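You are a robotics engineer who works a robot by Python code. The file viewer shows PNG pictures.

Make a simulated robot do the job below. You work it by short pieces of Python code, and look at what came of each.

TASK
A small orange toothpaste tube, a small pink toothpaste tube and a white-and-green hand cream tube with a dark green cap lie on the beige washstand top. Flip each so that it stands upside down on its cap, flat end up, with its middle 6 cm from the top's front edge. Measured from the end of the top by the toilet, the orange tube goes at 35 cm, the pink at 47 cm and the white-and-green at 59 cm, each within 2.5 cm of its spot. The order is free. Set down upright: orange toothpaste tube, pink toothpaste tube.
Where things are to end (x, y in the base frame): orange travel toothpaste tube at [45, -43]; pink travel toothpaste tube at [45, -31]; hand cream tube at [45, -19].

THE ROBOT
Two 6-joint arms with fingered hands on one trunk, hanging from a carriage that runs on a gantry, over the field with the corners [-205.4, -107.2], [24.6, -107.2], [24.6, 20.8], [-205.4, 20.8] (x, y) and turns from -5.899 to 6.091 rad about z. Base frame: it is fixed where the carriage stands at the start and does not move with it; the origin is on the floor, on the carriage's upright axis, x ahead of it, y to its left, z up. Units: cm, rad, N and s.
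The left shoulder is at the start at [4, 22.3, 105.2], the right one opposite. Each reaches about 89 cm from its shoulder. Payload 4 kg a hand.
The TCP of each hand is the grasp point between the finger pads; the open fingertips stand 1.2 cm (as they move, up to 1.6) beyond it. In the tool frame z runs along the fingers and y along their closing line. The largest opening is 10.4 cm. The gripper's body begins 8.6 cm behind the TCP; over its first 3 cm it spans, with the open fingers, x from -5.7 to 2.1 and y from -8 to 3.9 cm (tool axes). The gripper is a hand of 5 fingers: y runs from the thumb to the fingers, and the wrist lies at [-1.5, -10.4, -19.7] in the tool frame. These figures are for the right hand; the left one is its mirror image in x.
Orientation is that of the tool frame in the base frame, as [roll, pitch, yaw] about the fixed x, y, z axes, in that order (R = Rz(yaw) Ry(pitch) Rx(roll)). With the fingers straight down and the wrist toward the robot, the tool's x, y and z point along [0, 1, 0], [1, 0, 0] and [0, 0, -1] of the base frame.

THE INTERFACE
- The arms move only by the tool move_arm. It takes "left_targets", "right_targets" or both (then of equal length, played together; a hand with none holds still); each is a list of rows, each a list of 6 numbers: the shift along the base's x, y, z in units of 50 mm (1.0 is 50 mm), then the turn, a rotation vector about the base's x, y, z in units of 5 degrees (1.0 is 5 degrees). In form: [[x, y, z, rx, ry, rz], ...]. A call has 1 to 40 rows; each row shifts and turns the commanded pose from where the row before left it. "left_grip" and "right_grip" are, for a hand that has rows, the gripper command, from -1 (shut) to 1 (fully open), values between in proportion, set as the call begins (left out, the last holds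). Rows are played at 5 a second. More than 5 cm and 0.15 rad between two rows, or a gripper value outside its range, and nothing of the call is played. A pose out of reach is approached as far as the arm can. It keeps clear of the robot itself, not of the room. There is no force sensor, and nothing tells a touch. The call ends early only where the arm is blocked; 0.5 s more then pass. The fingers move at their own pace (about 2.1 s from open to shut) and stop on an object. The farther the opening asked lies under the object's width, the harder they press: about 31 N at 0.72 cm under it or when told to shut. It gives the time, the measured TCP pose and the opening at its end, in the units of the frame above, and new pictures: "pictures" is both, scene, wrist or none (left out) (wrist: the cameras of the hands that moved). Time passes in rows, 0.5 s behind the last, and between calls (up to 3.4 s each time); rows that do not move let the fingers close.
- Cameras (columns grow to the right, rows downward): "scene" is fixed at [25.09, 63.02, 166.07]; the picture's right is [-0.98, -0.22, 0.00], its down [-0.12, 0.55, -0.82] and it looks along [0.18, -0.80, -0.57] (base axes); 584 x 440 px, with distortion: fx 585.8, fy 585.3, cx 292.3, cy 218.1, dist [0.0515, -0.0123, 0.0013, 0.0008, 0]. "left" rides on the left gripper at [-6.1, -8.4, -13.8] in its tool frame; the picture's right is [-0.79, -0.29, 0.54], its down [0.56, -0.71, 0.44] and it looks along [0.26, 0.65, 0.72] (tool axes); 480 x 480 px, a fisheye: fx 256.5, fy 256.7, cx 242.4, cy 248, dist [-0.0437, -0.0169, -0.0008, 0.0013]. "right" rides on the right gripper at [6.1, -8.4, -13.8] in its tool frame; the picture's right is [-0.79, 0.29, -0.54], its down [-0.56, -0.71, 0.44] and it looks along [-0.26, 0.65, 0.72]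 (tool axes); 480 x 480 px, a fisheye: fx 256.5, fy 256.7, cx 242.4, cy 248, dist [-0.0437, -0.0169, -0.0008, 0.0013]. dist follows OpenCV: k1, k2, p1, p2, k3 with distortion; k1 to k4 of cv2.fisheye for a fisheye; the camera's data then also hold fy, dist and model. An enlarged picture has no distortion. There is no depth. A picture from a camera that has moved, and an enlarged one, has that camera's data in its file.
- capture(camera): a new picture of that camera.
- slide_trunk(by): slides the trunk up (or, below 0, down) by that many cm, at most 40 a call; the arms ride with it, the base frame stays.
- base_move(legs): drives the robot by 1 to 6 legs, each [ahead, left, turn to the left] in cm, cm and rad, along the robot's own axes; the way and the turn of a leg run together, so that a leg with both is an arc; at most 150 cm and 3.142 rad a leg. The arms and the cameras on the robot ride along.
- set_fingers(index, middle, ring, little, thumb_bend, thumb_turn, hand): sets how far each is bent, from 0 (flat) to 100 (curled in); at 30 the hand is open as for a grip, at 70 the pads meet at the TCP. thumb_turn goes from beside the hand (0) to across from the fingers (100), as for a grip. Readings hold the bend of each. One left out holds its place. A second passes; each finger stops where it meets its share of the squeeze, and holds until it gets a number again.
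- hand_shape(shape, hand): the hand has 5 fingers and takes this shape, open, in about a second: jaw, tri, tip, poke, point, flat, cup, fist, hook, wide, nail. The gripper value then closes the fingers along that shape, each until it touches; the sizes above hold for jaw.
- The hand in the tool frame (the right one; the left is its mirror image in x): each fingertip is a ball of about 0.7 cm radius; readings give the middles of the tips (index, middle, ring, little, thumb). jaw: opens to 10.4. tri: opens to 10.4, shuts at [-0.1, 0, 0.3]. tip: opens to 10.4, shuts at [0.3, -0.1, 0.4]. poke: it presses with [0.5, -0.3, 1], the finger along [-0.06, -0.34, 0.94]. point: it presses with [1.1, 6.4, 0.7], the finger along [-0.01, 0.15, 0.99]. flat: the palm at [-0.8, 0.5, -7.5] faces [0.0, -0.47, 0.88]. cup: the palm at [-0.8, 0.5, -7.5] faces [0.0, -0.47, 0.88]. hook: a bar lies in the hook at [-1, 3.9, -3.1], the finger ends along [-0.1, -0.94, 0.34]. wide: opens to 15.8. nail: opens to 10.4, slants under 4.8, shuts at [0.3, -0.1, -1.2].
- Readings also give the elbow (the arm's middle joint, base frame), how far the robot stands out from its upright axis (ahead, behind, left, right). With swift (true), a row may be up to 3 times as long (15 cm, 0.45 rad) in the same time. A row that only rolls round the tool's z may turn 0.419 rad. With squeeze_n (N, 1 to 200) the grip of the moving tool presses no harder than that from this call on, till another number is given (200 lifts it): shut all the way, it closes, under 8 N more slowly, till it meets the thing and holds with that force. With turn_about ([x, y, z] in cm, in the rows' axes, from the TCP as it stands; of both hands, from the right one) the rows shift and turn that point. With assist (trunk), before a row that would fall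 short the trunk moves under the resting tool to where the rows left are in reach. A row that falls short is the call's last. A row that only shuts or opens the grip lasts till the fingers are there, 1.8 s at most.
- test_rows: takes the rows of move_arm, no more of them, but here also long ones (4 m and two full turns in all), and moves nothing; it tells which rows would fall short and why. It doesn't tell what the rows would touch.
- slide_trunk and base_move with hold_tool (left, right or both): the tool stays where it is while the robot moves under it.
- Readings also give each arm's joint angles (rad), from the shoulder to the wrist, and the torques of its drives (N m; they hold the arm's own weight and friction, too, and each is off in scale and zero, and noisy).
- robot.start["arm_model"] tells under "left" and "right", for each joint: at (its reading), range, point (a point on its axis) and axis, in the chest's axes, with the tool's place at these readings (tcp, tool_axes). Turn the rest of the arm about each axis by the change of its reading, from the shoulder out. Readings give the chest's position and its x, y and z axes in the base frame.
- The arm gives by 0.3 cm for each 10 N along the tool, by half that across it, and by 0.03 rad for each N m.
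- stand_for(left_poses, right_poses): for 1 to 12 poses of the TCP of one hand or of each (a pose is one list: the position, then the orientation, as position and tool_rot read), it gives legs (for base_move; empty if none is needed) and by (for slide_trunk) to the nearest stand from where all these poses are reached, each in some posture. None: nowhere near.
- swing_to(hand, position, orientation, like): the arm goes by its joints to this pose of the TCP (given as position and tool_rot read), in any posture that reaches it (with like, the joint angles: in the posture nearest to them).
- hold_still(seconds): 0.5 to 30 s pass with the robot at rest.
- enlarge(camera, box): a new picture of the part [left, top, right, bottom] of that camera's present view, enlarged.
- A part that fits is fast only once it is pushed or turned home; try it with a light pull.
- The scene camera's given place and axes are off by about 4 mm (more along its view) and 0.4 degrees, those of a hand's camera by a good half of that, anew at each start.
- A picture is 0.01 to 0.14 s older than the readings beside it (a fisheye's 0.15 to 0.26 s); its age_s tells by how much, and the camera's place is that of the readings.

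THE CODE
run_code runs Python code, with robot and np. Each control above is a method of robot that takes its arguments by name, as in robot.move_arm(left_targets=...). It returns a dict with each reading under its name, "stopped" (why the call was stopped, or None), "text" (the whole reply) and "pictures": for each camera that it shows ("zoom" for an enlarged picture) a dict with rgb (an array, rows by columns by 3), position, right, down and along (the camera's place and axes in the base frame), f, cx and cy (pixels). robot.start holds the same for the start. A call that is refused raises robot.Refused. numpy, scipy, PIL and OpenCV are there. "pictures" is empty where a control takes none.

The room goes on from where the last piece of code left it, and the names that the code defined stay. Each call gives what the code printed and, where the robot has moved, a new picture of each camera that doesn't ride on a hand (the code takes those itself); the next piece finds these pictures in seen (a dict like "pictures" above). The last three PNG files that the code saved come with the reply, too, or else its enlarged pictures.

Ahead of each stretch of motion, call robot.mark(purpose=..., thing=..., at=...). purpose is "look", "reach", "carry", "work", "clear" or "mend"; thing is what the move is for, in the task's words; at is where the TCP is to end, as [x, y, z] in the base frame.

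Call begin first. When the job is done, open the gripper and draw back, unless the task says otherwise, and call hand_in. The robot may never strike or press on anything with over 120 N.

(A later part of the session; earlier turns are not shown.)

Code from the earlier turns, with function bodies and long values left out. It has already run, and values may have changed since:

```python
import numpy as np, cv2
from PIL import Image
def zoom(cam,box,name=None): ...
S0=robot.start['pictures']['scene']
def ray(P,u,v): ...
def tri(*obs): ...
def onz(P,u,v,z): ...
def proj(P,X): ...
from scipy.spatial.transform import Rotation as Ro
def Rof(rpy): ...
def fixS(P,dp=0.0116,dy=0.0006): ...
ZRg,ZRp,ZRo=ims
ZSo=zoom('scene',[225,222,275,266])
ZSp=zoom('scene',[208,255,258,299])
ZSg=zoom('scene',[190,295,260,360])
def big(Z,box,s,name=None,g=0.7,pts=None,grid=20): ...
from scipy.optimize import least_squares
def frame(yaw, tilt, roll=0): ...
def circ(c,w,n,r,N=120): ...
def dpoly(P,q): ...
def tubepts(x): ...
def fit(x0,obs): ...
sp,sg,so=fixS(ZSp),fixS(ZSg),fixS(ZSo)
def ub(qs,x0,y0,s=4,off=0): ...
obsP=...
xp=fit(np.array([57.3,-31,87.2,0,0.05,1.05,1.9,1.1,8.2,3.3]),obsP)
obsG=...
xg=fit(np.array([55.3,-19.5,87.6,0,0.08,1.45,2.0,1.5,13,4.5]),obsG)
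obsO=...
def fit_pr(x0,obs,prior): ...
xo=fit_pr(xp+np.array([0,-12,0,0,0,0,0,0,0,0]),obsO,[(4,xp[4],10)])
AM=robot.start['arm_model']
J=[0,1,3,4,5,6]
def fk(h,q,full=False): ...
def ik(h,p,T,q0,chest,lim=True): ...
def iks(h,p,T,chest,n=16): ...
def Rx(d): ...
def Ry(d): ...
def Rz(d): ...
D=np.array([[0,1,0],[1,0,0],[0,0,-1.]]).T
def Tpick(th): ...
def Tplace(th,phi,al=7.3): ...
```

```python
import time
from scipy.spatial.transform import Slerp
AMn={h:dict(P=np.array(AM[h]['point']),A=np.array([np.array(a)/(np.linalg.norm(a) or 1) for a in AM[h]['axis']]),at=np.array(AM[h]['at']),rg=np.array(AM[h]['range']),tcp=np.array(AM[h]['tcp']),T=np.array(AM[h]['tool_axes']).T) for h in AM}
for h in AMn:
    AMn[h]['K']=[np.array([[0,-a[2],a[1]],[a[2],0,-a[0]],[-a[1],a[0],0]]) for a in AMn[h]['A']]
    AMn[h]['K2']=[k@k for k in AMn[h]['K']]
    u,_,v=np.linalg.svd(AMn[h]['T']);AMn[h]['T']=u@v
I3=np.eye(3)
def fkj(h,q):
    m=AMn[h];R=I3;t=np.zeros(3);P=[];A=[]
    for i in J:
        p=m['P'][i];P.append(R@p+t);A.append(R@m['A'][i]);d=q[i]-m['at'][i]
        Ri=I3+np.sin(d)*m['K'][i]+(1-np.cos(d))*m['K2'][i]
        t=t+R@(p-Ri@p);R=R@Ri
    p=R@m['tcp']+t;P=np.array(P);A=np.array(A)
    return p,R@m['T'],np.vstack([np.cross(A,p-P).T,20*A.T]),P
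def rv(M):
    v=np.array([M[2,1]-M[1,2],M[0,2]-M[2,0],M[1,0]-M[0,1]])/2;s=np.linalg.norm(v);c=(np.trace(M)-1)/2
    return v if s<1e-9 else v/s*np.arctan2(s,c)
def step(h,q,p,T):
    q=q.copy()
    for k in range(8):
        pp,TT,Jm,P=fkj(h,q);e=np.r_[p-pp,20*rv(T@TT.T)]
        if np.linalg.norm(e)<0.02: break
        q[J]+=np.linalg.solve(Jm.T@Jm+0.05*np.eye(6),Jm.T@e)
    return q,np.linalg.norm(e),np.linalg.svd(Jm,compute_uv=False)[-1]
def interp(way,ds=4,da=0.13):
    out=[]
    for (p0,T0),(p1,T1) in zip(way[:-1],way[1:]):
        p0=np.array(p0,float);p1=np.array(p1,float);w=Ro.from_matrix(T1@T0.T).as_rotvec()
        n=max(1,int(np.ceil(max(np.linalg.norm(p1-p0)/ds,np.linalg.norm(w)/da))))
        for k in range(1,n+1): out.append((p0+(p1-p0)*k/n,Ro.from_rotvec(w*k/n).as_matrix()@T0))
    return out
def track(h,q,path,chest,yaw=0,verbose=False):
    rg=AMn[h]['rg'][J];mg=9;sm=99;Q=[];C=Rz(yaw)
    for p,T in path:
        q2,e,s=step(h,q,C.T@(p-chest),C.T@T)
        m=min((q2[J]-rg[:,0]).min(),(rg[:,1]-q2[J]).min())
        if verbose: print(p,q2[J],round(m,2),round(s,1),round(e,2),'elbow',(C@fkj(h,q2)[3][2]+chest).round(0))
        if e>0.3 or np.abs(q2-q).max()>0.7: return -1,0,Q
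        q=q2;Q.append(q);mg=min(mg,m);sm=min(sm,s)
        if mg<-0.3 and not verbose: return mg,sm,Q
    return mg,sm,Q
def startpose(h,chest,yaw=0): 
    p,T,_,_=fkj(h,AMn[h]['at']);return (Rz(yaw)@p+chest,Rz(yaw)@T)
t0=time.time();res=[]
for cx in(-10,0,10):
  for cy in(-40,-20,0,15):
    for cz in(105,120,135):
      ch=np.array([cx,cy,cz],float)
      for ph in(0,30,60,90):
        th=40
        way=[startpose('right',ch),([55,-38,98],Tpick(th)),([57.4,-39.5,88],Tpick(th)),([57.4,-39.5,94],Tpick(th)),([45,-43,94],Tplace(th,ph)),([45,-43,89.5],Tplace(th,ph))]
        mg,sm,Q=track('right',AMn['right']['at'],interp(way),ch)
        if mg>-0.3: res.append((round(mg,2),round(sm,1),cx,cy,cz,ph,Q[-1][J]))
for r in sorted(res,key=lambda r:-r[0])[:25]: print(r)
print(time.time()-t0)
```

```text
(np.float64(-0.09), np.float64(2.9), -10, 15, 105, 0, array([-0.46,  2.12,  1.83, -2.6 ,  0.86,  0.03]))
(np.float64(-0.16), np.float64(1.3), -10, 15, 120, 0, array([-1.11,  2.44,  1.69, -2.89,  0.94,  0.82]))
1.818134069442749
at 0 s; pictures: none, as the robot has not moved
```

```python
t0=time.time();res=[]
for cx in(-20,-10,0,10):
  for cy in(-60,-45,-30,-15,0):
    for cz in(110,120,130,140):
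      ch=np.array([cx,cy,cz],float)
      for ph in(-20,0,20):
        th=10
        way=[startpose('left',ch),([55.4,-14,98],Tpick(th)),([55.4,-14,88],Tpick(th)),([55.4,-14,94],Tpick(th)),([45,-19,94],Tplace(th,ph)),([45,-19,90],Tplace(th,ph))]
        mg,sm,Q=track('left',AMn['left']['at'],interp(way)[0:],ch)
        if mg>-0.3 and len(Q)>12:
            Q=np.array(Q)[-14:];rg=AMn['left']['rg'][J];m2=min((Q[:,J]-rg[:,0]).min(),(rg[:,1]-Q[:,J]).min())
            res.append((round(float(m2),2),round(float(mg),2),round(float(sm),1),cx,cy,cz,ph,Q[-1][J]))
for r in sorted(res,key=lambda r:-r[1])[:25]: print(r)
print(time.time()-t0)
res=[]
for cx in(-10,0,10):
  for cy in(-30,-15,0,15):
    for cz in(105,115,125,135):
      ch=np.array([cx,cy,cz],float)
      th=40
      q0,e=ik('right',np.array([55,-38,98.]),Tpick(th),[0.33,0.01,0,1.58,-0.57,-1.2,-0.23],ch)
      if e>0.1: continue
      for ph in(0,20,40):
        way=[([55,-38,98],Tpick(th)),([57.4,-39.5,88],Tpick(th)),([57.4,-39.5,94],Tpick(th)),([45,-43,94],Tplace(th,ph)),([45,-43,89.5],Tplace(th,ph)),([42,-40,100],Tplace(th,ph)),
             ([55,-26,98],Tpick(th)),([57.4,-27.5,88],Tpick(th)),([57.4,-27.5,94],Tpick(th)),([45,-31,94],Tplace(th,ph)),([45,-31,89.5],Tplace(th,ph))]
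        mg,sm,Q=track('right',q0,interp(way),ch)
        if mg>-0.1: res.append((round(float(mg),2),round(float(sm),1),cx,cy,cz,ph,q0[J],Q[-1][J]))
for r in sorted(res,key=lambda r:-r[0])[:25]: print(r)
```

```text
(0.73, 0.05, 5.2, -10, -60, 110, -20, array([ 0.15,  0.88,  1.3 , -0.73,  1.21,  0.02]))
(0.41, 0.05, 1.9, -10, -60, 110, 0, array([-0.16,  0.99,  1.68, -0.5 ,  0.56, -0.1 ]))
(0.67, 0.02, 5.6, -10, -60, 120, -20, array([ 0.18,  0.72,  1.05, -0.83,  1.34, -0.18]))
(0.5, 0.02, 3.6, -10, -60, 120, 0, array([-0.09,  0.74,  1.43, -0.67,  0.75, -0.21]))
(0.51, 0.01, 5.6, -20, -45, 110, -20, array([ 0.47,  0.46,  1.24, -1.27,  1.16,  0.23]))
(0.24, 0.01, 5.5, -20, -45, 110, 0, array([ 0.31,  0.44,  1.53, -1.52,  0.73,  0.49]))
(0.06, 0.01, 3.7, -20, -45, 110, 20, array([ 0.26,  0.39,  1.73, -2.24,  0.5 ,  1.15]))
(0.49, 0.01, 4.3, -10, -60, 130, -20, array([ 0.33,  0.58,  0.6 , -0.96,  1.52, -0.46]))
(0.7, 0.01, 3.8, -10, -60, 130, 0, array([ 0.01,  0.56,  1.1 , -0.72,  0.95, -0.43]))
(0.44, 0.01, 1.6, -10, -60, 130, 20, array([-0.13,  0.44,  1.39, -0.56,  0.45, -0.59]))
(0.57, -0.0, 4.7, -20, -45, 120, -20, array([ 0.42,  0.39,  1.01, -1.22,  1.2 , -0.07]))
(0.26, -0.0, 4.6, -20, -45, 120, 0, array([ 0.24,  0.33,  1.32, -1.31,  0.73,  0.07]))
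(0.06, -0.0, 2.6, -20, -45, 120, 20, array([ 0.16,  0.22,  1.48, -1.67,  0.33,  0.35]))
(0.32, -0.09, 2.6, 0, -60, 140, -20, array([ 0.21,  0.54,  0.36, -0.93,  1.67, -0.78]))
(0.86, -0.09, 2.9, 0, -60, 140, 0, array([-0.15,  0.49,  0.93, -0.58,  1.13, -0.73]))
(0.63, -0.1, 3.6, 0, -60, 130, -20, array([-0.12,  0.7 ,  1.05, -0.69,  1.37, -0.47]))
(0.42, -0.1, 1.8, 0, -60, 130, 0, array([-0.37,  0.67,  1.42, -0.43,  0.85, -0.6 ]))
(0.53, -0.11, 3.9, -10, -45, 140, -20, array([ 0.28,  0.3 ,  0.57, -1.07,  1.35, -0.66]))
(0.39, -0.11, 2.6, -10, -45, 140, 0, array([ 0.04,  0.2 ,  0.96, -0.88,  0.9 , -0.67]))
(0.26, -0.12, 2.8, -20, -30, 130, -20, array([ 0.39,  0.07,  0.84, -1.35,  1.06, -0.33]))
(-0.09, -0.12, 2.8, -20, -30, 130, 0, array([ 0.23, -0.05,  1.09, -1.34,  0.65, -0.34]))
(0.67, -0.12, 4.4, -10, -45, 130, -20, array([ 0.11,  0.39,  1.11, -1.07,  1.18, -0.3 ]))
(0.32, -0.12, 3.1, -10, -45, 130, 0, array([-0.07,  0.3 ,  1.38, -1.04,  0.73, -0.31]))
(0.52, -0.14, 4.9, -10, -45, 120, -20, array([ 0.07,  0.51,  1.43, -1.08,  1.06, -0.  ]))
(0.24, -0.14, 3.5, -10, -45, 120, 0, array([-0.08,  0.44,  1.67, -1.21,  0.61,  0.1 ]))
6.196326494216919
(0.44, 5.4, -10, 15, 125, 0, array([ 0.68,  0.31,  1.29, -0.25, -1.22, -0.35]), array([ 0.01,  0.29,  1.73, -0.58, -0.97,  2.2 ]))
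(0.37, 2.6, -10, 15, 135, 0, array([ 0.59,  0.28,  1.11, -0.32, -0.97, -0.23]), array([-0.  ,  0.24,  1.4 , -0.83, -0.71,  2.5 ]))
(0.37, 1.9, -10, 15, 135, 20, array([ 0.59,  0.28,  1.11, -0.32, -0.97, -0.23]), array([-0.07,  0.39,  1.44, -0.45, -0.4 ,  2.16]))
(0.37, 2.3, -10, 15, 135, 40, array([ 0.59,  0.28,  1.11, -0.32, -0.97, -0.23]), array([-0.07,  0.55,  1.5 ,  0.56, -0.32,  1.19]))
(0.14, 5.4, -10, 0, 135, 0, array([ 0.54, -0.02,  1.23, -0.64, -1.09, -0.14]), array([-0.01, -0.11,  1.44, -1.19, -0.77,  2.5 ]))
(0.14, 3.7, -10, 0, 135, 20, array([ 0.54, -0.02,  1.23, -0.64, -1.09, -0.14]), array([-0.08,  0.01,  1.56, -0.75, -0.51,  2.07]))
(0.14, 4.2, -10, 0, 135, 40, array([ 0.54, -0.02,  1.23, -0.64, -1.09, -0.14]), array([-0.09,  0.17,  1.67,  0.07, -0.46,  1.31]))
(0.11, 7.0, -10, 0, 125, 0, array([ 0.65, -0.03,  1.4 , -0.59, -1.32, -0.31]), array([ 0.02, -0.19,  1.75, -1.  , -0.94,  2.1 ]))
(0.11, 6.4, -10, 0, 125, 20, array([ 0.65, -0.03,  1.4 , -0.59, -1.32, -0.31]), array([-0.05, -0.03,  1.9 , -0.5 , -0.81,  1.7 ]))
(0.11, 3.7, -10, 0, 125, 40, array([ 0.65, -0.03,  1.4 , -0.59, -1.32, -0.31]), array([-0.08,  0.23,  1.97,  0.08, -0.76,  1.37]))
(0.09, 7.4, -10, 0, 115, 0, array([ 0.82, -0.03,  1.46, -0.57, -1.51, -0.43]), array([ 0.15, -0.27,  1.97, -0.91, -1.14,  1.78]))
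(0.09, 3.9, -10, 0, 115, 20, array([ 0.82, -0.03,  1.46, -0.57, -1.51, -0.43]), array([ 0.09, -0.05,  2.13, -0.41, -1.14,  1.51]))
(0.08, 6.9, -10, 0, 105, 0, array([ 1.03, -0.03,  1.42, -0.57, -1.66, -0.52]), array([ 0.37, -0.31,  2.08, -0.91, -1.37,  1.53]))
(0.07, 3.0, -10, 0, 105, 20, array([ 1.03, -0.03,  1.42, -0.57, -1.66, -0.52]), array([ 0.33, -0.06,  2.25, -0.39, -1.48,  1.37]))
(0.04, 5.4, 0, 0, 135, 0, array([ 0.26, -0.03,  1.68, -0.61, -1.22, -0.25]), array([-0.3 , -0.14,  1.71, -1.22, -0.73,  2.51]))
(0.04, 3.1, 0, 0, 135, 20, array([ 0.26, -0.03,  1.68, -0.61, -1.22, -0.25]), array([-0.37,  0.02,  1.79, -0.82, -0.47,  2.16]))
(0.04, 4.0, 0, 15, 135, 0, array([ 0.26,  0.39,  1.59, -0.21, -1.15, -0.19]), array([-0.31,  0.32,  1.67, -0.84, -0.75,  2.62]))
(-0.03, 6.1, 0, 0, 125, 0, array([ 0.41, -0.04,  1.83, -0.58, -1.48, -0.42]), array([-0.27, -0.27,  2.03, -1.01, -0.86,  2.04]))
(-0.07, 4.2, 0, 0, 115, 0, array([ 0.63, -0.04,  1.89, -0.59, -1.71, -0.57]), array([-0.11, -0.41,  2.28, -0.92, -1.05,  1.62]))
(-0.09, 2.6, -10, -15, 135, 40, array([ 0.56, -0.31,  1.13, -0.98, -1.11,  0.02]), array([-0.08, -0.27,  1.66, -0.29, -0.44,  1.22]))
(-0.1, 2.6, -10, -15, 135, 0, array([ 0.56, -0.31,  1.13, -0.98, -1.11,  0.02]), array([-0.  , -0.42,  1.29, -1.63, -0.81,  2.7 ]))
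(-0.1, 2.6, -10, -15, 135, 20, array([ 0.56, -0.31,  1.13, -0.98, -1.11,  0.02]), array([-0.09, -0.35,  1.46, -1.29, -0.47,  2.27]))
at 0 s; pictures: none, as the robot has not moved
```

```python
s0=fixS(S0)
print('wall/floor',onz(s0,420,216,0),onz(s0,450,220,0),'toilet',onz(s0,410,195,43), 'door post',onz(s0,545,90,0))
ZW=zoom('scene',[330,0,584,260],'a.png')
G={'o':([57.42,-39.8,88],[45,-43,89.3]),'p':([57.44,-27.8,88],[45,-31,89.3]),'g':([55.4,-13.8,88],[45,-19,90.3])}
def seq(th,ph,keys='opg'):
    way=[]
    for k in keys:
        a,b=map(np.array,G[k]);u=np.array([0,0,1.]);Tp=Tplace(th,ph);back=-Tp[:,2]*6
        way+=[(a+9*u,Tpick(th)),(a,Tpick(th)),(a+7*u,Tpick(th)),(b+7*u,Tp),(b,Tp),(b+back+2*u,Tp),(b+back+12*u,Tp)]
    return way
t0=time.time();res=[]
for yaw in(-30,-15,0,15):
 for cx in(-15,-5,5,12):
  for cy in(-85,-75,-65,-55,-45):
    for cz in(112,122,132):
      ch=np.array([cx,cy,cz],float);th=15
      C=Rz(yaw);w=seq(th,-10)
      q0,e,_=step('left',np.array([0.6,0.6,0,1.4,-2.4,1.5,2.8]),C.T@(w[0][0]-ch),C.T@w[0][1])
      if e>0.1: q0,e,_=step('left',q0,C.T@(w[0][0]-ch),C.T@w[0][1])
      if e>0.1 or q0[5]<0: continue
      mg,sm,Q=track('left',q0,interp(w,6,0.2),ch,yaw)
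      if mg>-0.05: res.append((round(float(mg),2),round(float(sm),1),yaw,cx,cy,cz,q0[J],Q[-1][J]))
for r in sorted(res,key=lambda r:-r[0])[:30]: print(r)
print(time.time()-t0)
```

```text
wall/floor [  15.56 -193.97    0.  ] [   0.75 -193.54    0.  ] toilet [  22.51 -141.9    43.  ] door post [ -67.17 -384.8     0.  ]
(-0.02, 5.4, 15, 5, -65, 132, array([ 0.43,  0.09,  1.62, -2.68,  1.46,  3.04]), array([-0.29,  0.96,  1.53, -0.57,  1.11, -0.21]))
(-0.03, 3.4, 15, -5, -65, 122, array([ 0.82,  0.02,  1.27, -2.76,  1.5 ,  3.05]), array([ 0.2 ,  0.82,  1.44, -0.92,  1.2 ,  0.25]))
9.144453048706055
at 0 s; pictures: a.png
```

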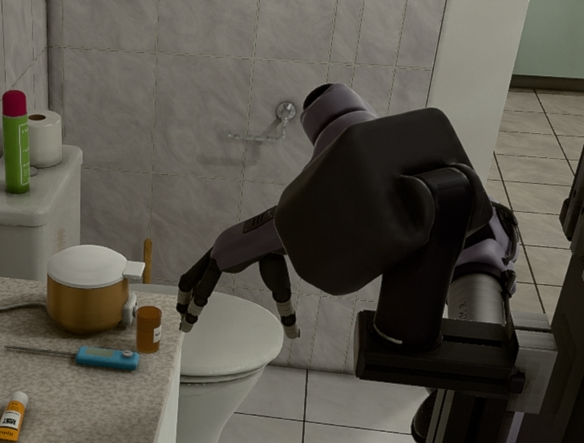

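```python
def solve(h,p,T,ch,yaw,q0):
    C=Rz(yaw);pp,TT,_,_=fkj(h,q0)
    q=q0
    for p1,T1 in interp([(pp,TT),(C.T@(np.array(p)-ch),C.T@T)],5,0.15):
        q,e,s=step(h,q,p1,T1)
    return q,e
qs=AMn['left']['at']
for yaw,ch in [(0,[-10,-60,112]),(0,[-10,-75,112]),(0,[-10,-90,112]),(0,[0,-90,115]),(0,[0,-75,115]),(0,[5,-75,125]),(20,[0,-75,115]),(20,[5,-85,115]),(40,[5,-75,115])]:
    ch=np.array(ch,float);print(yaw,ch)
    for k in 'og':
        for th in (7,15):
            q,e=solve('left',G[k][0],Tpick(th),ch,yaw,qs)
            C=Rz(yaw)
            mg,sm,Q=track('left',q,interp([(G[k][0],Tpick(th)),(np.array(G[k][0])+[0,0,7],Tpick(th)),(np.array(G[k][1])+[0,0,7],Tplace(th,-10)),(G[k][1],Tplace(th,-10))]),ch,yaw)
            print('  ',k,th,q[J],round(e,2),Q[-1][J] if Q else None,round(mg,2),round(sm,1))
```

```text
0 [-10. -60. 112.]
   o 7 [ 0.81  0.19  1.39 -2.86  1.56  3.18] 0.0 [ 0.05  0.33  1.8  -1.49  0.78  0.37] -0.19 5.4
   o 15 [ 0.8   0.24  1.35 -2.69  1.5   3.23] 0.0 [ 0.09  0.39  1.84 -1.65  0.83  0.66] -0.26 6.4
   g 7 [ 0.86  0.68  1.01 -2.36  1.37  2.84] 0.0 [-0.02  0.89  1.45 -0.6   0.92 -0.12] 0.13 3.5
   g 15 [ 0.88  0.69  0.89 -2.24  1.36  2.82] 0.01 [-0.01  0.95  1.47 -0.71  0.9   0.09] 0.14 3.7
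0 [-10. -75. 112.]
   o 7 [ 0.84  0.49  1.19 -2.56  1.44  3.03] 0.0 [-0.02  0.72  1.63 -0.87  0.78  0.02] -0.04 4.0
   o 15 [ 0.84  0.52  1.11 -2.41  1.4   3.03] 0.0 [ 0.01  0.78  1.65 -1.    0.79  0.28] -0.07 5.2
   g 7 [ 1.69  0.75 -0.45 -2.57  0.93  2.04] 2.07 None -1 0
   g 15 [ 0.82  1.07  0.64 -1.9   1.38  2.48] 35.99 None -1 0
0 [-10. -90. 112.]
   o 7 [ 1.01  0.67  0.72 -2.39  1.3   2.67] 0.01 [ 0.05  0.91  1.23 -0.56  1.1  -0.18] 0.29 3.5
   o 15 [ 1.07  0.68  0.55 -2.29  1.29  2.62] 0.0 [ 0.06  0.97  1.26 -0.65  1.07  0.  ] 0.32 3.7
   g 7 [-240.57   68.54 -142.42   11.07  -15.29  144.07] 54.01 None -1 0
   g 15 [ -40.84   -8.5   -13.58  -71.67  -32.09 -103.83] 89.82 None -1 0
0 [  0. -90. 115.]
   o 7 [ 0.54  0.91  1.22 -2.08  1.28  2.9 ] 0.0 [-0.03  1.44  1.61 -1.52  0.55  2.59] -1 0
   o 15 [ 0.56  0.91  1.11 -1.94  1.28  2.85] 0.01 [ 0.1   1.31  1.51 -1.42  0.75  2.45] -1 0
   g 7 [  5.09   7.16 -23.14  -3.32  -1.33 -67.72] 86.12 None -1 0
   g 15 [13.79 -6.36 -4.55 33.15 -3.84 13.75] 123.82 None -1 0
0 [  0. -75. 115.]
   o 7 [ 0.51  0.69  1.61 -2.36  1.45  3.23] 0.0 [-0.17  1.59  2.25 -2.89  0.37  3.66] -0.66 1.0
   o 15 [ 0.49  0.72  1.53 -2.2   1.38  3.23] 0.0 [-0.2   1.61  2.07 -2.2   0.16  3.06] -1 0
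   g 7 [ 0.65  0.99  0.85 -1.94  1.26  2.56] 0.01 [ 0.09  1.37  1.26 -1.28  0.77  2.26] -1 0
   g 15 [ 0.73  0.97  0.68 -1.88  1.32  2.48] 0.0 [ 0.09  1.35  1.2  -1.08  0.84  2.04] -1 0
0 [  5. -75. 125.]
   o 7 [ 0.2   0.74  1.67 -2.33  1.2   3.25] 0.0 [ 0.3   0.81  1.76 -2.27  1.34  3.33] -0.33 7.9
   o 15 [ 0.19  0.77  1.59 -2.15  1.12  3.21] 0.0 [ 0.28  0.85  1.68 -2.1   1.25  3.32] -0.32 7.9
   g 7 [ 0.29  1.02  0.92 -1.7   1.02  2.48] 0.02 [-0.07  1.3   1.21 -1.3   0.74  2.38] -1 0
   g 15 [ 0.38  0.99  0.76 -1.62  1.12  2.39] 0.0 [-0.11  1.29  1.17 -1.05  0.77  2.13] -1 0
20 [  0. -75. 115.]
   o 7 [ 0.78  0.1   1.32 -2.74  1.52  2.89] 0.0 [ 0.13  0.32  1.58 -1.31  1.17  0.15] 0.07 7.1
   o 15 [ 0.79  0.14  1.24 -2.59  1.49  2.92] 0.0 [ 0.16  0.35  1.63 -1.42  1.19  0.36] 0.02 8.1
   g 7 [ 1.26  0.45  0.24 -2.44  1.17  2.27] 0.01 [ 0.58  0.6   0.73 -1.07  1.61 -0.15] 0.3 2.5
   g 15 [ 0.92  0.63  0.78 -2.19  1.39  2.52] 29.67 None -1 0
20 [  5. -85. 115.]
   o 7 [ 0.75  0.34  1.3  -2.5   1.51  2.81] 0.0 [ 0.08  0.59  1.48 -0.98  1.22  0.  ] 0.14 6.5
   o 15 [ 0.77  0.37  1.2  -2.36  1.49  2.82] 0.0 [ 0.1   0.63  1.52 -1.08  1.21  0.19] 0.11 7.7
   g 7 [ 0.52  0.59  1.53 -2.14  1.79  2.61] 4.63 None -1 0
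   g 15 [ 1.62  0.57 -0.5  -2.46  1.15  1.83] 10.7 None -1 0
40 [  5. -75. 115.]
   o 7 [ 0.82 -0.29  1.18 -2.93  1.5   2.68] 0.0 [ 0.28 -0.04  1.44 -1.61  1.51  0.15] -0.07 9.1
   o 15 [ 0.85 -0.24  1.08 -2.78  1.49  2.73] 0.0 [ 0.31 -0.03  1.49 -1.72  1.55  0.32] 0.08 8.7
   g 7 [ 1.59  0.09 -0.39 -2.51  0.9   2.07] 3.8 None -1 0
   g 15 [ 3.09 -0.06  3.84 -0.24  6.08  4.46] 49.85 None -1 0
at 0 s; pictures: none, as the robot has not moved
```

```python
from scipy.optimize import minimize
qpk=np.array([0.8,0.5,0,1.1,-2.45,1.4,2.8]);qpl=np.array([0.1,0.7,0,1.4,-1.0,1.1,0.1])
def marg(x,keys,th,phs,verbose=False):
    ch=np.array(x[:3]);yaw=x[3];rg=AMn['left']['rg'][J].copy();rg[2,0]=0.3;mg=9
    for k,ph in zip(keys,phs):
        a,b=map(np.array,G[k])
        for p,T,q0 in((a,Tpick(th),qpk),(a+[0,0,6],Tpick(th),qpk),(b,Tplace(th,ph),qpl),(b+[-6,0,8],Tplace(th,ph),qpl)):
            C=Rz(yaw);q=q0
            pp,TT,_,_=fkj('left',q0)
            for p1,T1 in interp([(pp,TT),(C.T@(p-ch),C.T@T)],10,0.3): q,e,s=step('left',q,p1,T1)
            if e>0.1: return -1-e/100
            m=min((q[J]-rg[:,0]).min(),(rg[:,1]-q[J]).min(),s/10);mg=min(mg,m)
            if verbose: print(k,q[J],round(m,2),round(s,1))
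    return mg
for keys in('opg','op'):
  for x0 in([2,-75,115,20],[-5,-75,108,10],[10,-75,112,40]):
    s=minimize(lambda x:-marg(x,keys,12,(-10,-10,-10)),x0,method='Nelder-Mead',options=dict(maxfev=150,initial_simplex=np.array(x0)+np.vstack([np.zeros(4),np.diag([4,4,4,6])])))
    print(keys,s.x,-s.fun)
  marg(s.x,keys,12,(-10,-10,-10),True)
```

```text
opg [ 14.07 -75.01 127.74  31.82] 0.2107357578287123
opg [  9.19 -74.91 113.24  33.79] 0.11926230186611209
opg [ 15.27 -74.26 129.45  31.38] 0.2187931337464577
o [ 0.34  0.02  1.53 -2.64  1.39  2.69] 0.23 10.3
o [ 0.41  0.03  1.64 -2.64  1.55  2.78] 0.22 10.6
o [-0.12  0.24  1.47 -1.35  1.39 -0.16] 0.62 9.7
o [-0.3   0.46  1.82 -1.18  1.25 -0.  ] 0.69 10.2
p [ 0.52  0.23  1.19 -2.41  1.31  2.55] 0.45 9.4
p [ 0.57  0.25  1.31 -2.41  1.44  2.65] 0.35 10.3
p [ 0.1   0.41  1.13 -1.2   1.53 -0.25] 0.48 8.0
p [-0.11  0.63  1.51 -0.97  1.4  -0.1 ] 0.61 8.5
g [ 0.81  0.39  0.6  -2.23  1.21  2.19] 0.3 5.3
g [ 0.82  0.42  0.78 -2.25  1.35  2.32] 0.48 6.7
g [ 0.48  0.5   0.53 -1.26  1.79 -0.44] 0.22 4.1
g [ 0.21  0.69  1.04 -0.98  1.69 -0.17] 0.32 6.6
op [ 11.12 -84.82 118.86  35.75] 0.29329146315447363
op [ 11.13 -84.73 119.42  35.67] 0.2929044529008669
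op [ 10.94 -84.62 123.43  32.54] 0.3020887223856539
o [ 0.67  0.13  1.17 -2.52  1.4   2.62] 0.34 9.6
o [ 0.74  0.14  1.26 -2.53  1.53  2.7 ] 0.3 10.3
o [ 0.18  0.34  1.27 -1.29  1.48 -0.05] 0.52 9.0
o [ 0.04  0.56  1.62 -1.09  1.37  0.14] 0.63 9.3
p [ 0.95  0.26  0.6  -2.38  1.25  2.33] 0.3 5.1
p [ 0.98  0.28  0.74 -2.41  1.39  2.43] 0.44 6.3
p [ 0.5   0.44  0.73 -1.28  1.71 -0.24] 0.3 5.7
p [ 0.31  0.63  1.15 -1.05  1.63  0.01] 0.38 7.4
at 0 s; pictures: none, as the robot has not moved
```

```python
TH={'o':15,'p':15,'g':0}
G={'o':([57.42,-39.6,88.1],[45,-43,89.3]),'p':([57.44,-27.6,88.1],[45,-31,89.3]),'g':([55.4,-13.4,88.3],[45,-19,90.8])}
def marg2(x,phs,verbose=False): return min(marg(x,k,TH[k],(ph,),verbose) for k,ph in zip('opg',phs))
for phs in[(-10,-10,-10),(-10,-5,0),(0,0,0)]:
    x0=np.array([14,-75,126,32.])
    s=minimize(lambda x:-marg2(x,phs),x0,method='Nelder-Mead',options=dict(maxfev=150,initial_simplex=x0+np.vstack([np.zeros(4),np.diag([3,3,4,5])])))
    print(phs,s.x,-s.fun)
x=np.array([14,-74,125,32.]);print(marg2(x,(-10,-5,0),True))
ch=x[:3];yaw=x[3]
way=[startpose('left',ch,yaw)]
for k,ph in zip('opg',(-10,-5,0)): way+=seq(TH[k],ph,k)
print(way[0])
mg,sm,Q=track('left',AMn['left']['at'],interp(way,5,0.2),ch,yaw,True);print(mg,sm)
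```

```text
0 elbow [ 18. -43.  94.]
[ 54.31 -40.45  95.4 ] [ 0.31  0.08  1.87 -2.42  1.44  2.37] 0.44 9.7 0.0 elbow [ 15. -44.  93.]
[ 53.28 -40.73  95.5 ] [ 0.24  0.11  1.91 -2.32  1.35  2.19] 0.51 9.3 0.0 elbow [ 13. -44.  92.]
[ 52.25 -41.02  95.6 ] [ 0.17  0.14  1.93 -2.2   1.26  1.98] 0.55 8.9 0.0 elbow [ 10. -44.  92.]
[ 51.21 -41.3   95.7 ] [ 0.11  0.18  1.94 -2.08  1.19  1.75] 0.57 8.5 0.0 elbow [  8. -44.  92.]
[ 50.17 -41.58  95.8 ] [ 0.05  0.21  1.94 -1.94  1.14  1.49] 0.58 8.3 0.0 elbow [  6. -44.  92.]
[ 49.14 -41.87  95.9 ] [ 0.01  0.23  1.92 -1.8   1.13  1.23] 0.6 8.3 0.0 elbow [  4. -45.  92.]
[ 48.11 -42.15  96.  ] [-0.02  0.25  1.89 -1.67  1.14  0.97] 0.62 8.6 0.0 elbow [  3. -45.  92.]
[ 47.07 -42.43  96.1 ] [-0.04  0.27  1.86 -1.56  1.19  0.72] 0.65 9.1 0.0 elbow [  2. -44.  92.]
[ 46.04 -42.72  96.2 ] [-0.05  0.29  1.83 -1.48  1.26  0.49] 0.68 9.7 0.0 elbow [  2. -44.  92.]
[ 45.  -43.   96.3] [-0.05  0.3   1.79 -1.41  1.34  0.28] 0.67 10.3 0.0 elbow [  1. -43.  92.]
[ 45.  -43.   92.8] [-0.07  0.27  1.71 -1.42  1.35  0.17] 0.65 10.3 0.0 elbow [  1. -45.  92.]
[ 45.  -43.   89.3] [-0.08  0.25  1.61 -1.42  1.37  0.06] 0.64 10.1 0.0 elbow [  1. -46.  92.]
[ 42.07 -42.48  90.7 ] [-0.15  0.33  1.7  -1.35  1.34  0.08] 0.67 10.2 0.0 elbow [ -2. -44.  92.]
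[ 39.14 -41.97  92.1 ] [-0.22  0.43  1.78 -1.25  1.29  0.08] 0.71 10.2 0.0 elbow [ -5. -43.  94.]
[ 39.14 -41.97  97.1 ] [-0.21  0.5   1.91 -1.22  1.24  0.22] 0.6 10.2 0.0 elbow [ -6. -41.  95.]
[ 39.14 -41.97 102.1 ] [-0.17  0.59  2.02 -1.19  1.17  0.36] 0.49 9.0 0.0 elbow [ -6. -38.  96.]
[ 40.67 -40.77 101.69] [-0.14  0.57  2.02 -1.25  1.1   0.57] 0.5 8.9 0.0 elbow [ -5. -38.  96.]
[ 42.19 -39.57 101.27] [-0.1   0.56  2.01 -1.34  1.05  0.81] 0.5 8.4 0.0 elbow [ -4. -37.  96.]
[ 43.72 -38.38 100.85] [-0.04  0.54  2.   -1.45  1.03  1.06] 0.51 8.0 0.0 elbow [ -2. -37.  95.]
[ 45.24 -37.18 100.44] [ 0.02  0.52  1.98 -1.57  1.03  1.33] 0.53 7.8 0.0 elbow [ -0. -37.  95.]
[ 46.77 -35.98 100.02] [ 0.1   0.49  1.96 -1.71  1.07  1.58] 0.56 7.9 0.0 elbow [  2. -36.  95.]
[ 48.29 -34.78  99.6 ] [ 0.18  0.46  1.92 -1.84  1.13  1.82] 0.59 8.2 0.0 elbow [  5. -36.  95.]
[ 49.82 -33.59  99.18] [ 0.26  0.42  1.87 -1.96  1.22  2.04] 0.64 8.8 0.0 elbow [  8. -35.  95.]
[ 51.34 -32.39  98.77] [ 0.35  0.37  1.8  -2.07  1.31  2.22] 0.7 9.4 0.0 elbow [ 11. -35.  96.]
[ 52.87 -31.19  98.35] [ 0.44  0.33  1.71 -2.16  1.4   2.38] 0.61 10.0 0.0 elbow [ 14. -35.  97.]
[ 54.39 -29.99  97.93] [ 0.53  0.29  1.6  -2.25  1.48  2.51] 0.49 10.7 0.0 elbow [ 17. -34.  98.]
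[ 55.92 -28.8   97.52] [ 0.62  0.26  1.47 -2.33  1.54  2.63] 0.37 11.1 0.0 elbow [ 19. -34. 100.]
[ 57.44 -27.6   97.1 ] [ 0.72  0.24  1.31 -2.4   1.59  2.74] 0.26 10.6 0.0 elbow [ 22. -33. 102.]
[ 57.44 -27.6   92.6 ] [ 0.66  0.23  1.26 -2.4   1.5   2.68] 0.32 10.1 0.0 elbow [ 21. -34. 100.]
[ 57.44 -27.6   88.1 ] [ 0.61  0.22  1.19 -2.4   1.4   2.61] 0.39 9.6 0.0 elbow [ 20. -35.  99.]
[ 57.44 -27.6   91.6 ] [ 0.65  0.22  1.24 -2.4   1.48  2.66] 0.34 10.0 0.0 elbow [ 21. -34. 100.]
[ 57.44 -27.6   95.1 ] [ 0.69  0.23  1.29 -2.4   1.55  2.71] 0.29 10.4 0.0 elbow [ 21. -34. 101.]
[ 56.4  -27.88  95.2 ] [ 0.61  0.26  1.41 -2.34  1.49  2.58] 0.42 10.7 0.0 elbow [ 19. -34.  99.]
[ 55.37 -28.17  95.3 ] [ 0.53  0.29  1.5  -2.26  1.41  2.44] 0.56 10.5 0.0 elbow [ 17. -34.  98.]
[ 54.33 -28.45  95.4 ] [ 0.46  0.32  1.57 -2.17  1.33  2.28] 0.67 9.9 0.0 elbow [ 14. -35.  97.]
[ 53.29 -28.73  95.5 ] [ 0.38  0.36  1.63 -2.07  1.25  2.1 ] 0.76 9.4 0.0 elbow [ 12. -35.  96.]
[ 52.26 -29.02  95.6 ] [ 0.31  0.39  1.66 -1.96  1.17  1.89] 0.8 8.8 0.0 elbow [  9. -35.  96.]
[ 51.22 -29.3   95.7 ] [ 0.24  0.42  1.68 -1.82  1.1   1.65] 0.82 8.4 0.0 elbow [  7. -35.  95.]
[ 50.18 -29.58  95.8 ] [ 0.19  0.45  1.68 -1.69  1.06  1.39] 0.83 8.2 0.0 elbow [  5. -36.  95.]
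[ 49.15 -29.87  95.9 ] [ 0.14  0.46  1.67 -1.55  1.06  1.12] 0.84 8.4 0.0 elbow [  4. -36.  95.]
[ 48.11 -30.15  96.  ] [ 0.1   0.48  1.65 -1.42  1.09  0.86] 0.86 8.8 0.0 elbow [  2. -36.  95.]
[ 47.07 -30.43  96.1 ] [ 0.08  0.49  1.62 -1.32  1.14  0.61] 0.86 9.3 0.0 elbow [  2. -36.  95.]
[ 46.04 -30.72  96.2 ] [ 0.07  0.5   1.59 -1.24  1.22  0.38] 0.79 9.6 0.0 elbow [  1. -36.  95.]
[ 45.  -31.   96.3] [ 0.07  0.51  1.55 -1.19  1.32  0.17] 0.69 9.5 0.0 elbow [  1. -36.  95.]
[ 45.  -31.   92.8] [ 0.06  0.47  1.46 -1.21  1.34  0.07] 0.66 9.4 0.0 elbow [  2. -37.  95.]
[ 45.  -31.   89.3] [ 0.06  0.43  1.36 -1.22  1.37 -0.03] 0.63 9.1 0.0 elbow [  2. -38.  94.]
[ 42.04 -30.74  90.7 ] [-0.02  0.51  1.45 -1.14  1.34 -0.02] 0.66 9.1 0.0 elbow [ -1. -37.  95.]
[ 39.08 -30.48  92.1 ] [-0.1   0.6   1.54 -1.04  1.3  -0.02] 0.7 8.9 0.0 elbow [ -5. -36.  96.]
[ 39.08 -30.48  97.1 ] [-0.11  0.69  1.67 -0.99  1.23  0.09] 0.78 8.5 0.0 elbow [ -6. -34.  98.]
[ 39.08 -30.48 102.1 ] [-0.1   0.79  1.78 -0.92  1.16  0.18] 0.73 7.4 0.0 elbow [ -7. -32. 101.]
[ 40.56 -28.93 101.67] [-0.07  0.78  1.78 -0.98  1.06  0.38] 0.73 7.8 0.0 elbow [ -6. -32. 100.]
[ 42.04 -27.38 101.23] [-0.03  0.77  1.78 -1.07  0.98  0.62] 0.74 8.1 0.01 elbow [ -5. -32. 100.]
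[ 43.53 -25.82 100.79] [ 0.02  0.75  1.76 -1.21  0.93  0.88] 0.75 8.0 0.01 elbow [ -4. -31. 100.]
[ 45.01 -24.27 100.36] [ 0.1   0.72  1.74 -1.37  0.92  1.16] 0.77 7.6 0.01 elbow [ -2. -31. 100.]
[ 46.5  -22.72  99.92] [ 0.18  0.69  1.71 -1.55  0.96  1.44] 0.8 7.5 0.0 elbow [  1. -30. 100.]
[ 47.98 -21.16  99.48] [ 0.28  0.65  1.67 -1.73  1.03  1.7 ] 0.85 7.9 0.01 elbow [  3. -30. 100.]
[ 49.46 -19.61  99.05] [ 0.38  0.6   1.61 -1.9   1.13  1.92] 0.88 8.5 0.01 elbow [  7. -29. 100.]
[ 50.95 -18.06  98.61] [ 0.49  0.54  1.52 -2.05  1.23  2.09] 0.78 9.3 0.0 elbow [ 10. -29. 100.]
[ 52.43 -16.51  98.17] [ 0.6   0.49  1.41 -2.19  1.33  2.24] 0.67 10.0 0.0 elbow [ 14. -29. 102.]
[ 53.92 -14.95  97.74] [ 0.72  0.44  1.26 -2.32  1.4   2.35] 0.54 10.0 0.0 elbow [ 17. -29. 103.]
[ 55.4 -13.4  97.3] [ 0.85  0.39  1.07 -2.44  1.45  2.44] 0.42 9.0 0.01 elbow [ 21. -28. 106.]
[ 55.4 -13.4  92.8] [ 0.79  0.38  1.01 -2.43  1.36  2.39] 0.43 8.6 0.0 elbow [ 20. -29. 105.]
[ 55.4 -13.4  88.3] [ 0.75  0.36  0.94 -2.42  1.26  2.33] 0.44 8.0 0.0 elbow [ 20. -30. 104.]
[ 55.4 -13.4  91.8] [ 0.78  0.37  1.   -2.43  1.34  2.38] 0.43 8.5 0.0 elbow [ 20. -29. 104.]
[ 55.4 -13.4  95.3] [ 0.82  0.38  1.05 -2.44  1.41  2.42] 0.43 8.8 0.0 elbow [ 20. -29. 105.]
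[ 54.45 -13.91  95.53] [ 0.7   0.43  1.21 -2.33  1.32  2.31] 0.54 9.6 0.01 elbow [ 17. -29. 103.]
[ 53.51 -14.42  95.75] [ 0.59  0.47  1.33 -2.2   1.21  2.17] 0.66 9.2 0.01 elbow [ 14. -29. 101.]
[ 52.56 -14.93  95.98] [ 0.48  0.52  1.4  -2.06  1.08  1.98] 0.81 8.3 0.0 elbow [ 11. -30. 100.]
[ 51.62 -15.44  96.21] [ 0.39  0.55  1.45 -1.88  0.96  1.74] 0.95 7.5 0.01 elbow [  8. -30.  99.]
[ 50.67 -15.95  96.44] [ 0.3   0.57  1.46 -1.67  0.88  1.43] 0.97 6.9 0.02 elbow [  5. -31.  98.]
[ 49.73 -16.45  96.66] [ 0.24  0.58  1.45 -1.44  0.85  1.09] 0.98 7.0 0.01 elbow [  4. -32.  98.]
[ 48.78 -16.96  96.89] [ 0.19  0.57  1.43 -1.24  0.89  0.75] 0.97 7.7 0.01 elbow [  3. -33.  97.]
[ 47.84 -17.47  97.12] [ 0.18  0.57  1.38 -1.08  0.98  0.45] 0.97 8.5 0.02 elbow [  3. -33.  97.]
[ 46.89 -17.98  97.35] [ 0.18  0.56  1.31 -0.98  1.12  0.19] 0.89 8.4 0.01 elbow [  3. -33.  97.]
[ 45.95 -18.49  97.57] [ 0.21  0.55  1.22 -0.93  1.28 -0.03] 0.73 7.9 0.01 elbow [  4. -33.  97.]
[ 45.  -19.   97.8] [ 0.26  0.55  1.11 -0.92  1.46 -0.22] 0.55 7.3 0.0 elbow [  5. -32.  97.]
[ 45.  -19.   94.3] [ 0.28  0.51  1.   -0.95  1.51 -0.32] 0.5 6.8 0.0 elbow [  6. -33.  97.]
[ 45.  -19.   90.8] [ 0.31  0.47  0.85 -0.98  1.57 -0.42] 0.44 6.1 0.0 elbow [  8. -33.  97.]
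[ 42.02 -19.    91.42] [ 0.22  0.53  0.95 -0.92  1.55 -0.4 ] 0.45 6.5 0.0 elbow [  4. -33.  97.]
[ 39.05 -19.    92.04] [ 0.13  0.59  1.04 -0.84  1.54 -0.39] 0.47 6.7 0.0 elbow [  1. -33.  97.]
[ 39.05 -19.    97.04] [ 0.09  0.66  1.22 -0.77  1.45 -0.28] 0.56 7.2 0.01 elbow [ -1. -32.  98.]
[ 39.05 -19.   102.04] [ 0.07  0.74  1.36 -0.71  1.36 -0.19] 0.64 7.2 0.0 elbow [ -3. -31. 100.]
-0.11926763823605402 6.108101003082936
at 0 s; pictures: none, as the robot has not moved
```

```python
def show(r,h='left'):
    print('t',r['t'],'stopped',r['stopped'],'pos',r[h+'_position'],'rot',r[h+'_tool_rot'],'gap',r[h+'_finger_gap'],'\n q',r[h+'_joint angles'],'tq',r[h+'_joint torques'],'\n tips',r[h+'_fingertips'],r[h+'_bend'],'chest',r['chest position'],r['robot x, y, heading'])
a=np.radians(32);V=np.array([[np.sin(a)/a,-(1-np.cos(a))/a],[(1-np.cos(a))/a,np.sin(a)/a]])
leg=np.linalg.solve(V,[14,-74]);print(leg)
robot.mark(purpose='reach',thing='orange toothpaste tube',at=[57.4,-39.6,88.1])
r=robot.slide_trunk(by=20);show(r)
r=robot.base_move(legs=[[float(leg[0]),float(leg[1]),float(a)]]);show(r);last=r
print(r['text'])
L1=robot.capture(camera='left')['pictures']['left'];Image.fromarray(L1['rgb']).save('l1.png')
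R1=robot.capture(camera='right')['pictures']['right'];Image.fromarray(R1['rgb']).save('r1.png')
```

```text
[ -7.03 -75.98]
t 3.0 stopped None pos [59.24, 42.53, 127.75] rot [-3.14, 0.0, 1.571] gap 10.38 
 q [1.325, 0.641, 0.0, 1.269, -2.604, 1.998, 2.944] tq [14.73, 2.12, 0.65, 5.36, 0.38, -0.66, 0.09] 
 tips [[-1.11, 5.81, 0.32], [0.95, 5.93, 0.4], [3.11, 5.91, 0.0], [5.49, 5.53, -1.8], [-0.02, -5.88, 0.24]] [30.0, 30.0, 30.0, 30.0, 30.0, 98.0] chest [-0.02, 0.07, 125.09] [0.16, -0.49, -0.001]
t 7.3 stopped None pos [41.25, -6.06, 127.79] rot [-3.142, -0.001, 2.154] gap 10.38 
 q [1.326, 0.641, 0.0, 1.269, -2.606, 1.998, 2.944] tq [14.84, 2.31, 0.13, 4.85, 0.53, -0.74, 0.06] 
 tips [[-1.11, 5.81, 0.32], [0.95, 5.93, 0.4], [3.11, 5.91, 0.0], [5.49, 5.53, -1.8], [-0.02, -5.88, 0.24]] [30.0, 30.0, 30.0, 30.0, 30.0, 98.0] chest [15.1, -74.15, 125.17] [14.94, -74.48, 0.583]
t: 7.3
left_position: [41.25, -6.06, 127.79]
left_tool_rot: [-3.142, -0.001, 2.154]
left_finger_gap: 10.38
left_shape: jaw
left_bend: [30.0, 30.0, 30.0, 30.0, 30.0, 98.0]
left_fingertips: [[-1.11, 5.81, 0.32], [0.95, 5.93, 0.4], [3.11, 5.91, 0.0], [5.49, 5.53, -1.8], [-0.02, -5.88, 0.24]]
left_joint angles: [1.326, 0.641, 0.0, 1.269, -2.606, 1.998, 2.944]
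left_joint torques: [14.84, 2.31, 0.13, 4.85, 0.53, -0.74, 0.06]
left_elbow: [17.81, -20.99, 121.47]
right_position: [58.24, -86.9, 127.79]
right_tool_rot: [3.141, 0.001, 2.157]
right_finger_gap: 10.37
right_shape: jaw
right_bend: [30.0, 30.0, 30.0, 30.0, 30.0, 98.0]
right_fingertips: [[1.11, 5.84, 0.33], [-0.99, 5.86, 0.37], [-3.13, 5.87, -0.06], [-5.49, 5.47, -1.78], [-0.04, -5.91, 0.23]]
right_joint angles: [0.871, 1.705, 0.0, 2.19, -1.332, 1.677, -2.525]
right_joint torques: [3.55, 8.83, 0.79, -2.88, 0.31, -0.62, -0.03]
right_elbow: [48.13, -120.12, 130.29]
trunk travel left (down, up): [-58.4, 21.6]
robot x, y, heading: [14.94, -74.48, 0.583]
stands out: [66.8, 9.4, 54.4, 63.7]
chest position: [15.1, -74.15, 125.17]
chest axes: [[0.834, 0.5517, 0.0], [-0.5517, 0.834, 0.0001], [0.0, -0.0001, 1.0]]
at 7 s; pictures: scene, l1.png, r1.png
```

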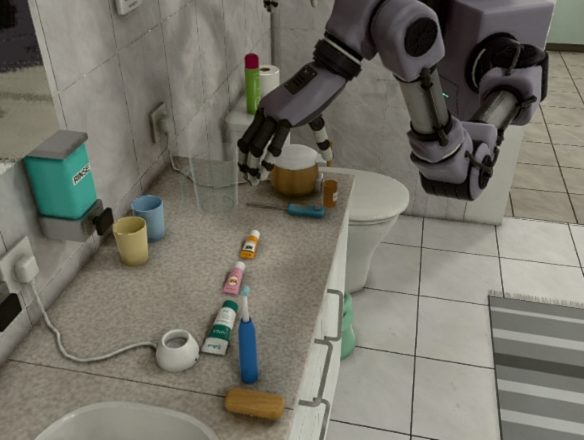

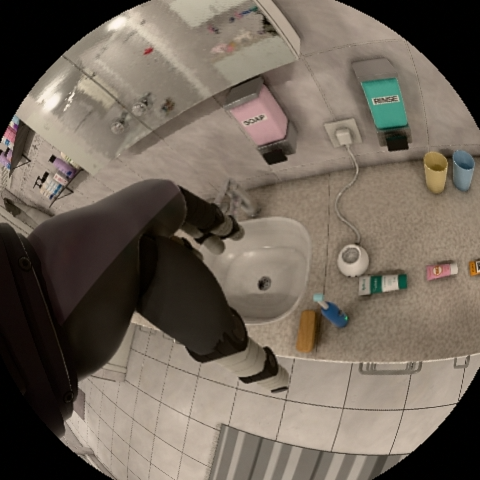

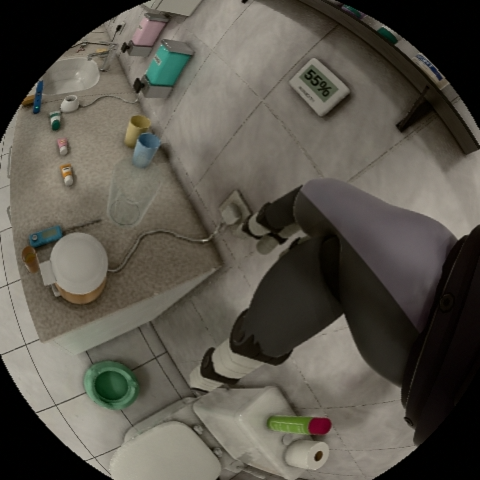

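```python
def pose(r,h='left'): return np.array(r[h+'_position']),Rof(r[h+'_tool_rot'])
def tips(r,h='left'):
    p,T=pose(r,h);return p+np.array(r[h+'_fingertips'])@T.T
ZL1g=zoom('left',[352,258,414,312]);ZL1p=zoom('left',[420,250,462,292]);ZL1o=zoom('left',[445,250,480,285])
ZR1=zoom('right',[45,130,95,195])
def overlay(Z,xs,s=1):
    im=np.ascontiguousarray((255*(cv2.resize(Z['rgb'],None,fx=s,fy=s,interpolation=cv2.INTER_CUBIC)/255.)**0.7).astype(np.uint8))
    for x in xs:
        T=tubepts(x)
        for k in T:
            for q in proj(Z,T[k])[::4]:
                if np.abs(q).max()<3000: cv2.circle(im,(int((q[0]+.5)*s),int((q[1]+.5)*s)),1 if k in('end','sh') else 2,(255,0,0),-1)
    return im
Image.fromarray(np.hstack([overlay(Z,[xg,xp,xo]) for Z in (ZL1g,ZL1p,ZR1)])).save('a.png')
ZH=zoom('scene',[225,0,480,200]);zh=fixS(ZH)
p,T=pose(last)
pts=list(tips(last))+[p+T@np.array([-6.1,-8.4,-13.8]),p+T@np.array([1.5,-10.4,-19.7]),last['left_elbow']]
im=cv2.resize(ZH['rgb'],None,fx=2,fy=2,interpolation=cv2.INTER_CUBIC);im=(255*(im/255.)**0.6).astype(np.uint8)
for i,q in enumerate(proj(zh,pts)):
    c=tuple(int(round(a*2+.5)) for a in q); cv2.circle(im,c,3,(255,0,0),-1); cv2.putText(im,str(i),(c[0]+4,c[1]),0,0.5,(255,255,0),1)
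Image.fromarray(im).save('b.png');print(ZH['f'],np.linalg.norm(pts[6]-ZH['position']))
```

```text
1304.0 76.17793899788984
at 7 s; pictures: a.png, b.png
```

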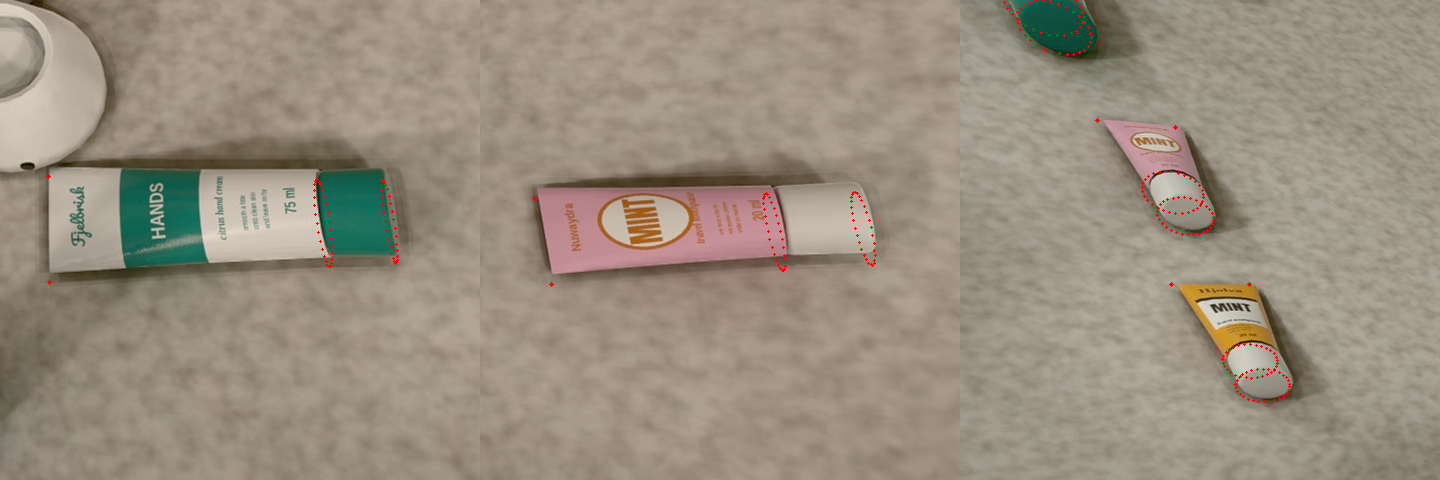

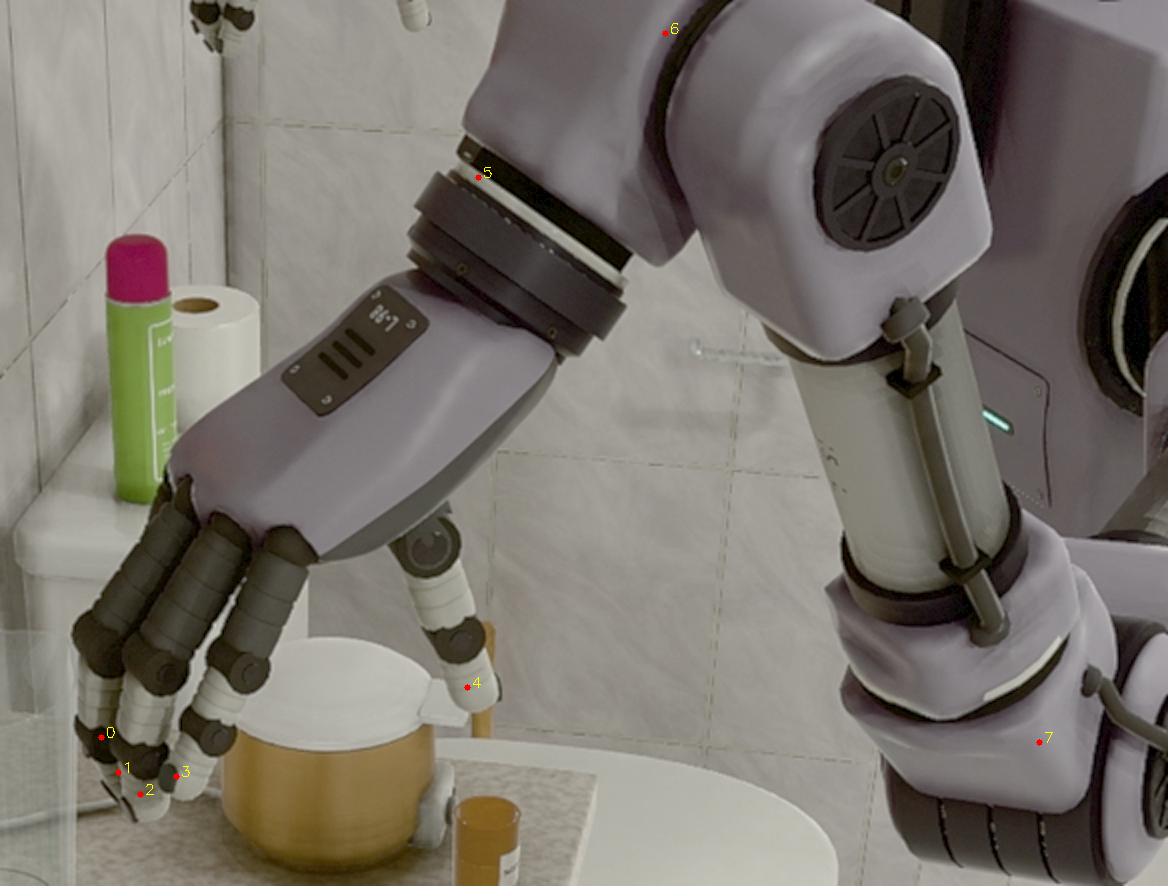

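```python
def chest_of(r):
    ax=np.array(r['chest axes']);return np.array(r['chest position']),np.degrees(np.arctan2(ax[0,1],ax[0,0]))
def rows_of(p,T,path):
    rows=[]
    for p1,T1 in path:
        rows.append([float(v) for v in np.r_[(p1-p)/5,np.degrees(Ro.from_matrix(T1@T.T).as_rotvec())/5]]);p,T=p1,T1
    return rows
def resample(path,vmax=3.5,wmax=0.13,ease=True):
    P=np.array([p for p,T in path]);Rs=Ro.from_matrix(np.array([T for p,T in path]))
    d=np.maximum(np.linalg.norm(np.diff(P,axis=0),axis=1)/vmax,(Rs[1:]*Rs[:-1].inv()).magnitude()/wmax)+1e-6
    s=np.r_[0,np.cumsum(d)];S=s[-1]
    n=int(np.ceil(S))+(2 if ease else 0)
    w=np.ones(n)
    if ease and n>=3:
        w[0]=w[-1]=0.35
        if n>=5: w[1]=w[-2]=0.72
    u=np.minimum(np.cumsum(w)/w.sum()*S,S);sl=Slerp(s,Rs)
    return [(np.array([np.interp(x,s,P[:,i]) for i in range(3)]),sl(x).as_matrix()) for x in u]
def go(path,grip=None,sq=None,h='left',extra=0,**kw):
    global last
    p,T=pose(last,h);rows=rows_of(p,T,path)+[[0]*6]*extra
    a={h+'_targets':rows}
    if grip is not None: a[h+'_grip']=float(grip)
    if sq is not None: a['squeeze_n']=sq
    r=robot.move_arm(**a,**kw);last=r;show(r,h)
    pp,TT=pose(r,h);print(' rows',len(rows),'err',(pp-path[-1][0]).round(2),np.degrees(rv(TT@path[-1][1].T)).round(2))
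    return r
def gv(gap): return -1+2*gap/10.4
ch,yaw=chest_of(last);C=Rz(yaw);q0=np.array(last['left_joint angles'])
pre=np.array([57.75,-39.4,98.]);T1=Tpick(15)
q1,e=solve('left',pre,T1,ch,yaw,qpk);print(q1,e)
path=[]
for u in np.linspace(0,1,30):
    pp,TT,_,_=fkj('left',q0+(q1-q0)*u);path.append((C@pp+ch,C@TT))
print(path[0][0],pose(last)[0])
path[0]=pose(last);path[-1]=(pre,T1)
path=resample(path,4,0.13)
for p,T in path: print(p,Ro.from_matrix(T).as_euler('xyz'))
t=robot.test_rows(left_targets=rows_of(*pose(last),path));print(t['text'])
```

```text
[ 0.57 -0.01  0.    1.65 -2.61  1.73  2.87] 0.00144880577313491
[ 41.08  -6.03 127.84] [ 41.25  -6.06 127.79]
[ 42.04  -6.6  126.89] [-3.14 -0.    2.14]
[ 43.72  -7.73 125.1 ] [-3.13 -0.01  2.1 ]
[ 45.91  -9.45 122.58] [-3.12 -0.01  2.05]
[ 47.91 -11.35 120.04] [-3.11 -0.01  2.  ]
[ 49.72 -13.42 117.49] [-3.1  -0.    1.95]
[ 51.35 -15.66 114.96] [-3.09  0.01  1.9 ]
[ 52.79 -18.07 112.47] [-3.08  0.02  1.85]
[ 54.05 -20.65 110.05] [-3.08  0.04  1.81]
[ 55.11 -23.38 107.7 ] [-3.08  0.07  1.76]
[ 55.99 -26.26 105.47] [-3.09  0.1   1.72]
[ 56.69 -29.29 103.37] [-3.09  0.13  1.68]
[ 57.21 -32.45 101.42] [-3.11  0.17  1.64]
[ 57.56 -35.75  99.66] [-3.12  0.21  1.61]
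[ 57.71 -38.19  98.51] [-3.13  0.24  1.58]
[ 57.75 -39.4   98.  ] [3.14 0.26 1.57]
every row is in reach
left fingertips at the last pose, as now bent (base frame): [[63.4, -40.5, 98.0], [63.5, -38.5, 97.4], [63.5, -36.4, 97.2], [63.1, -33.6, 98.3], [51.7, -39.4, 97.8]]
at 7 s; pictures: scene
```

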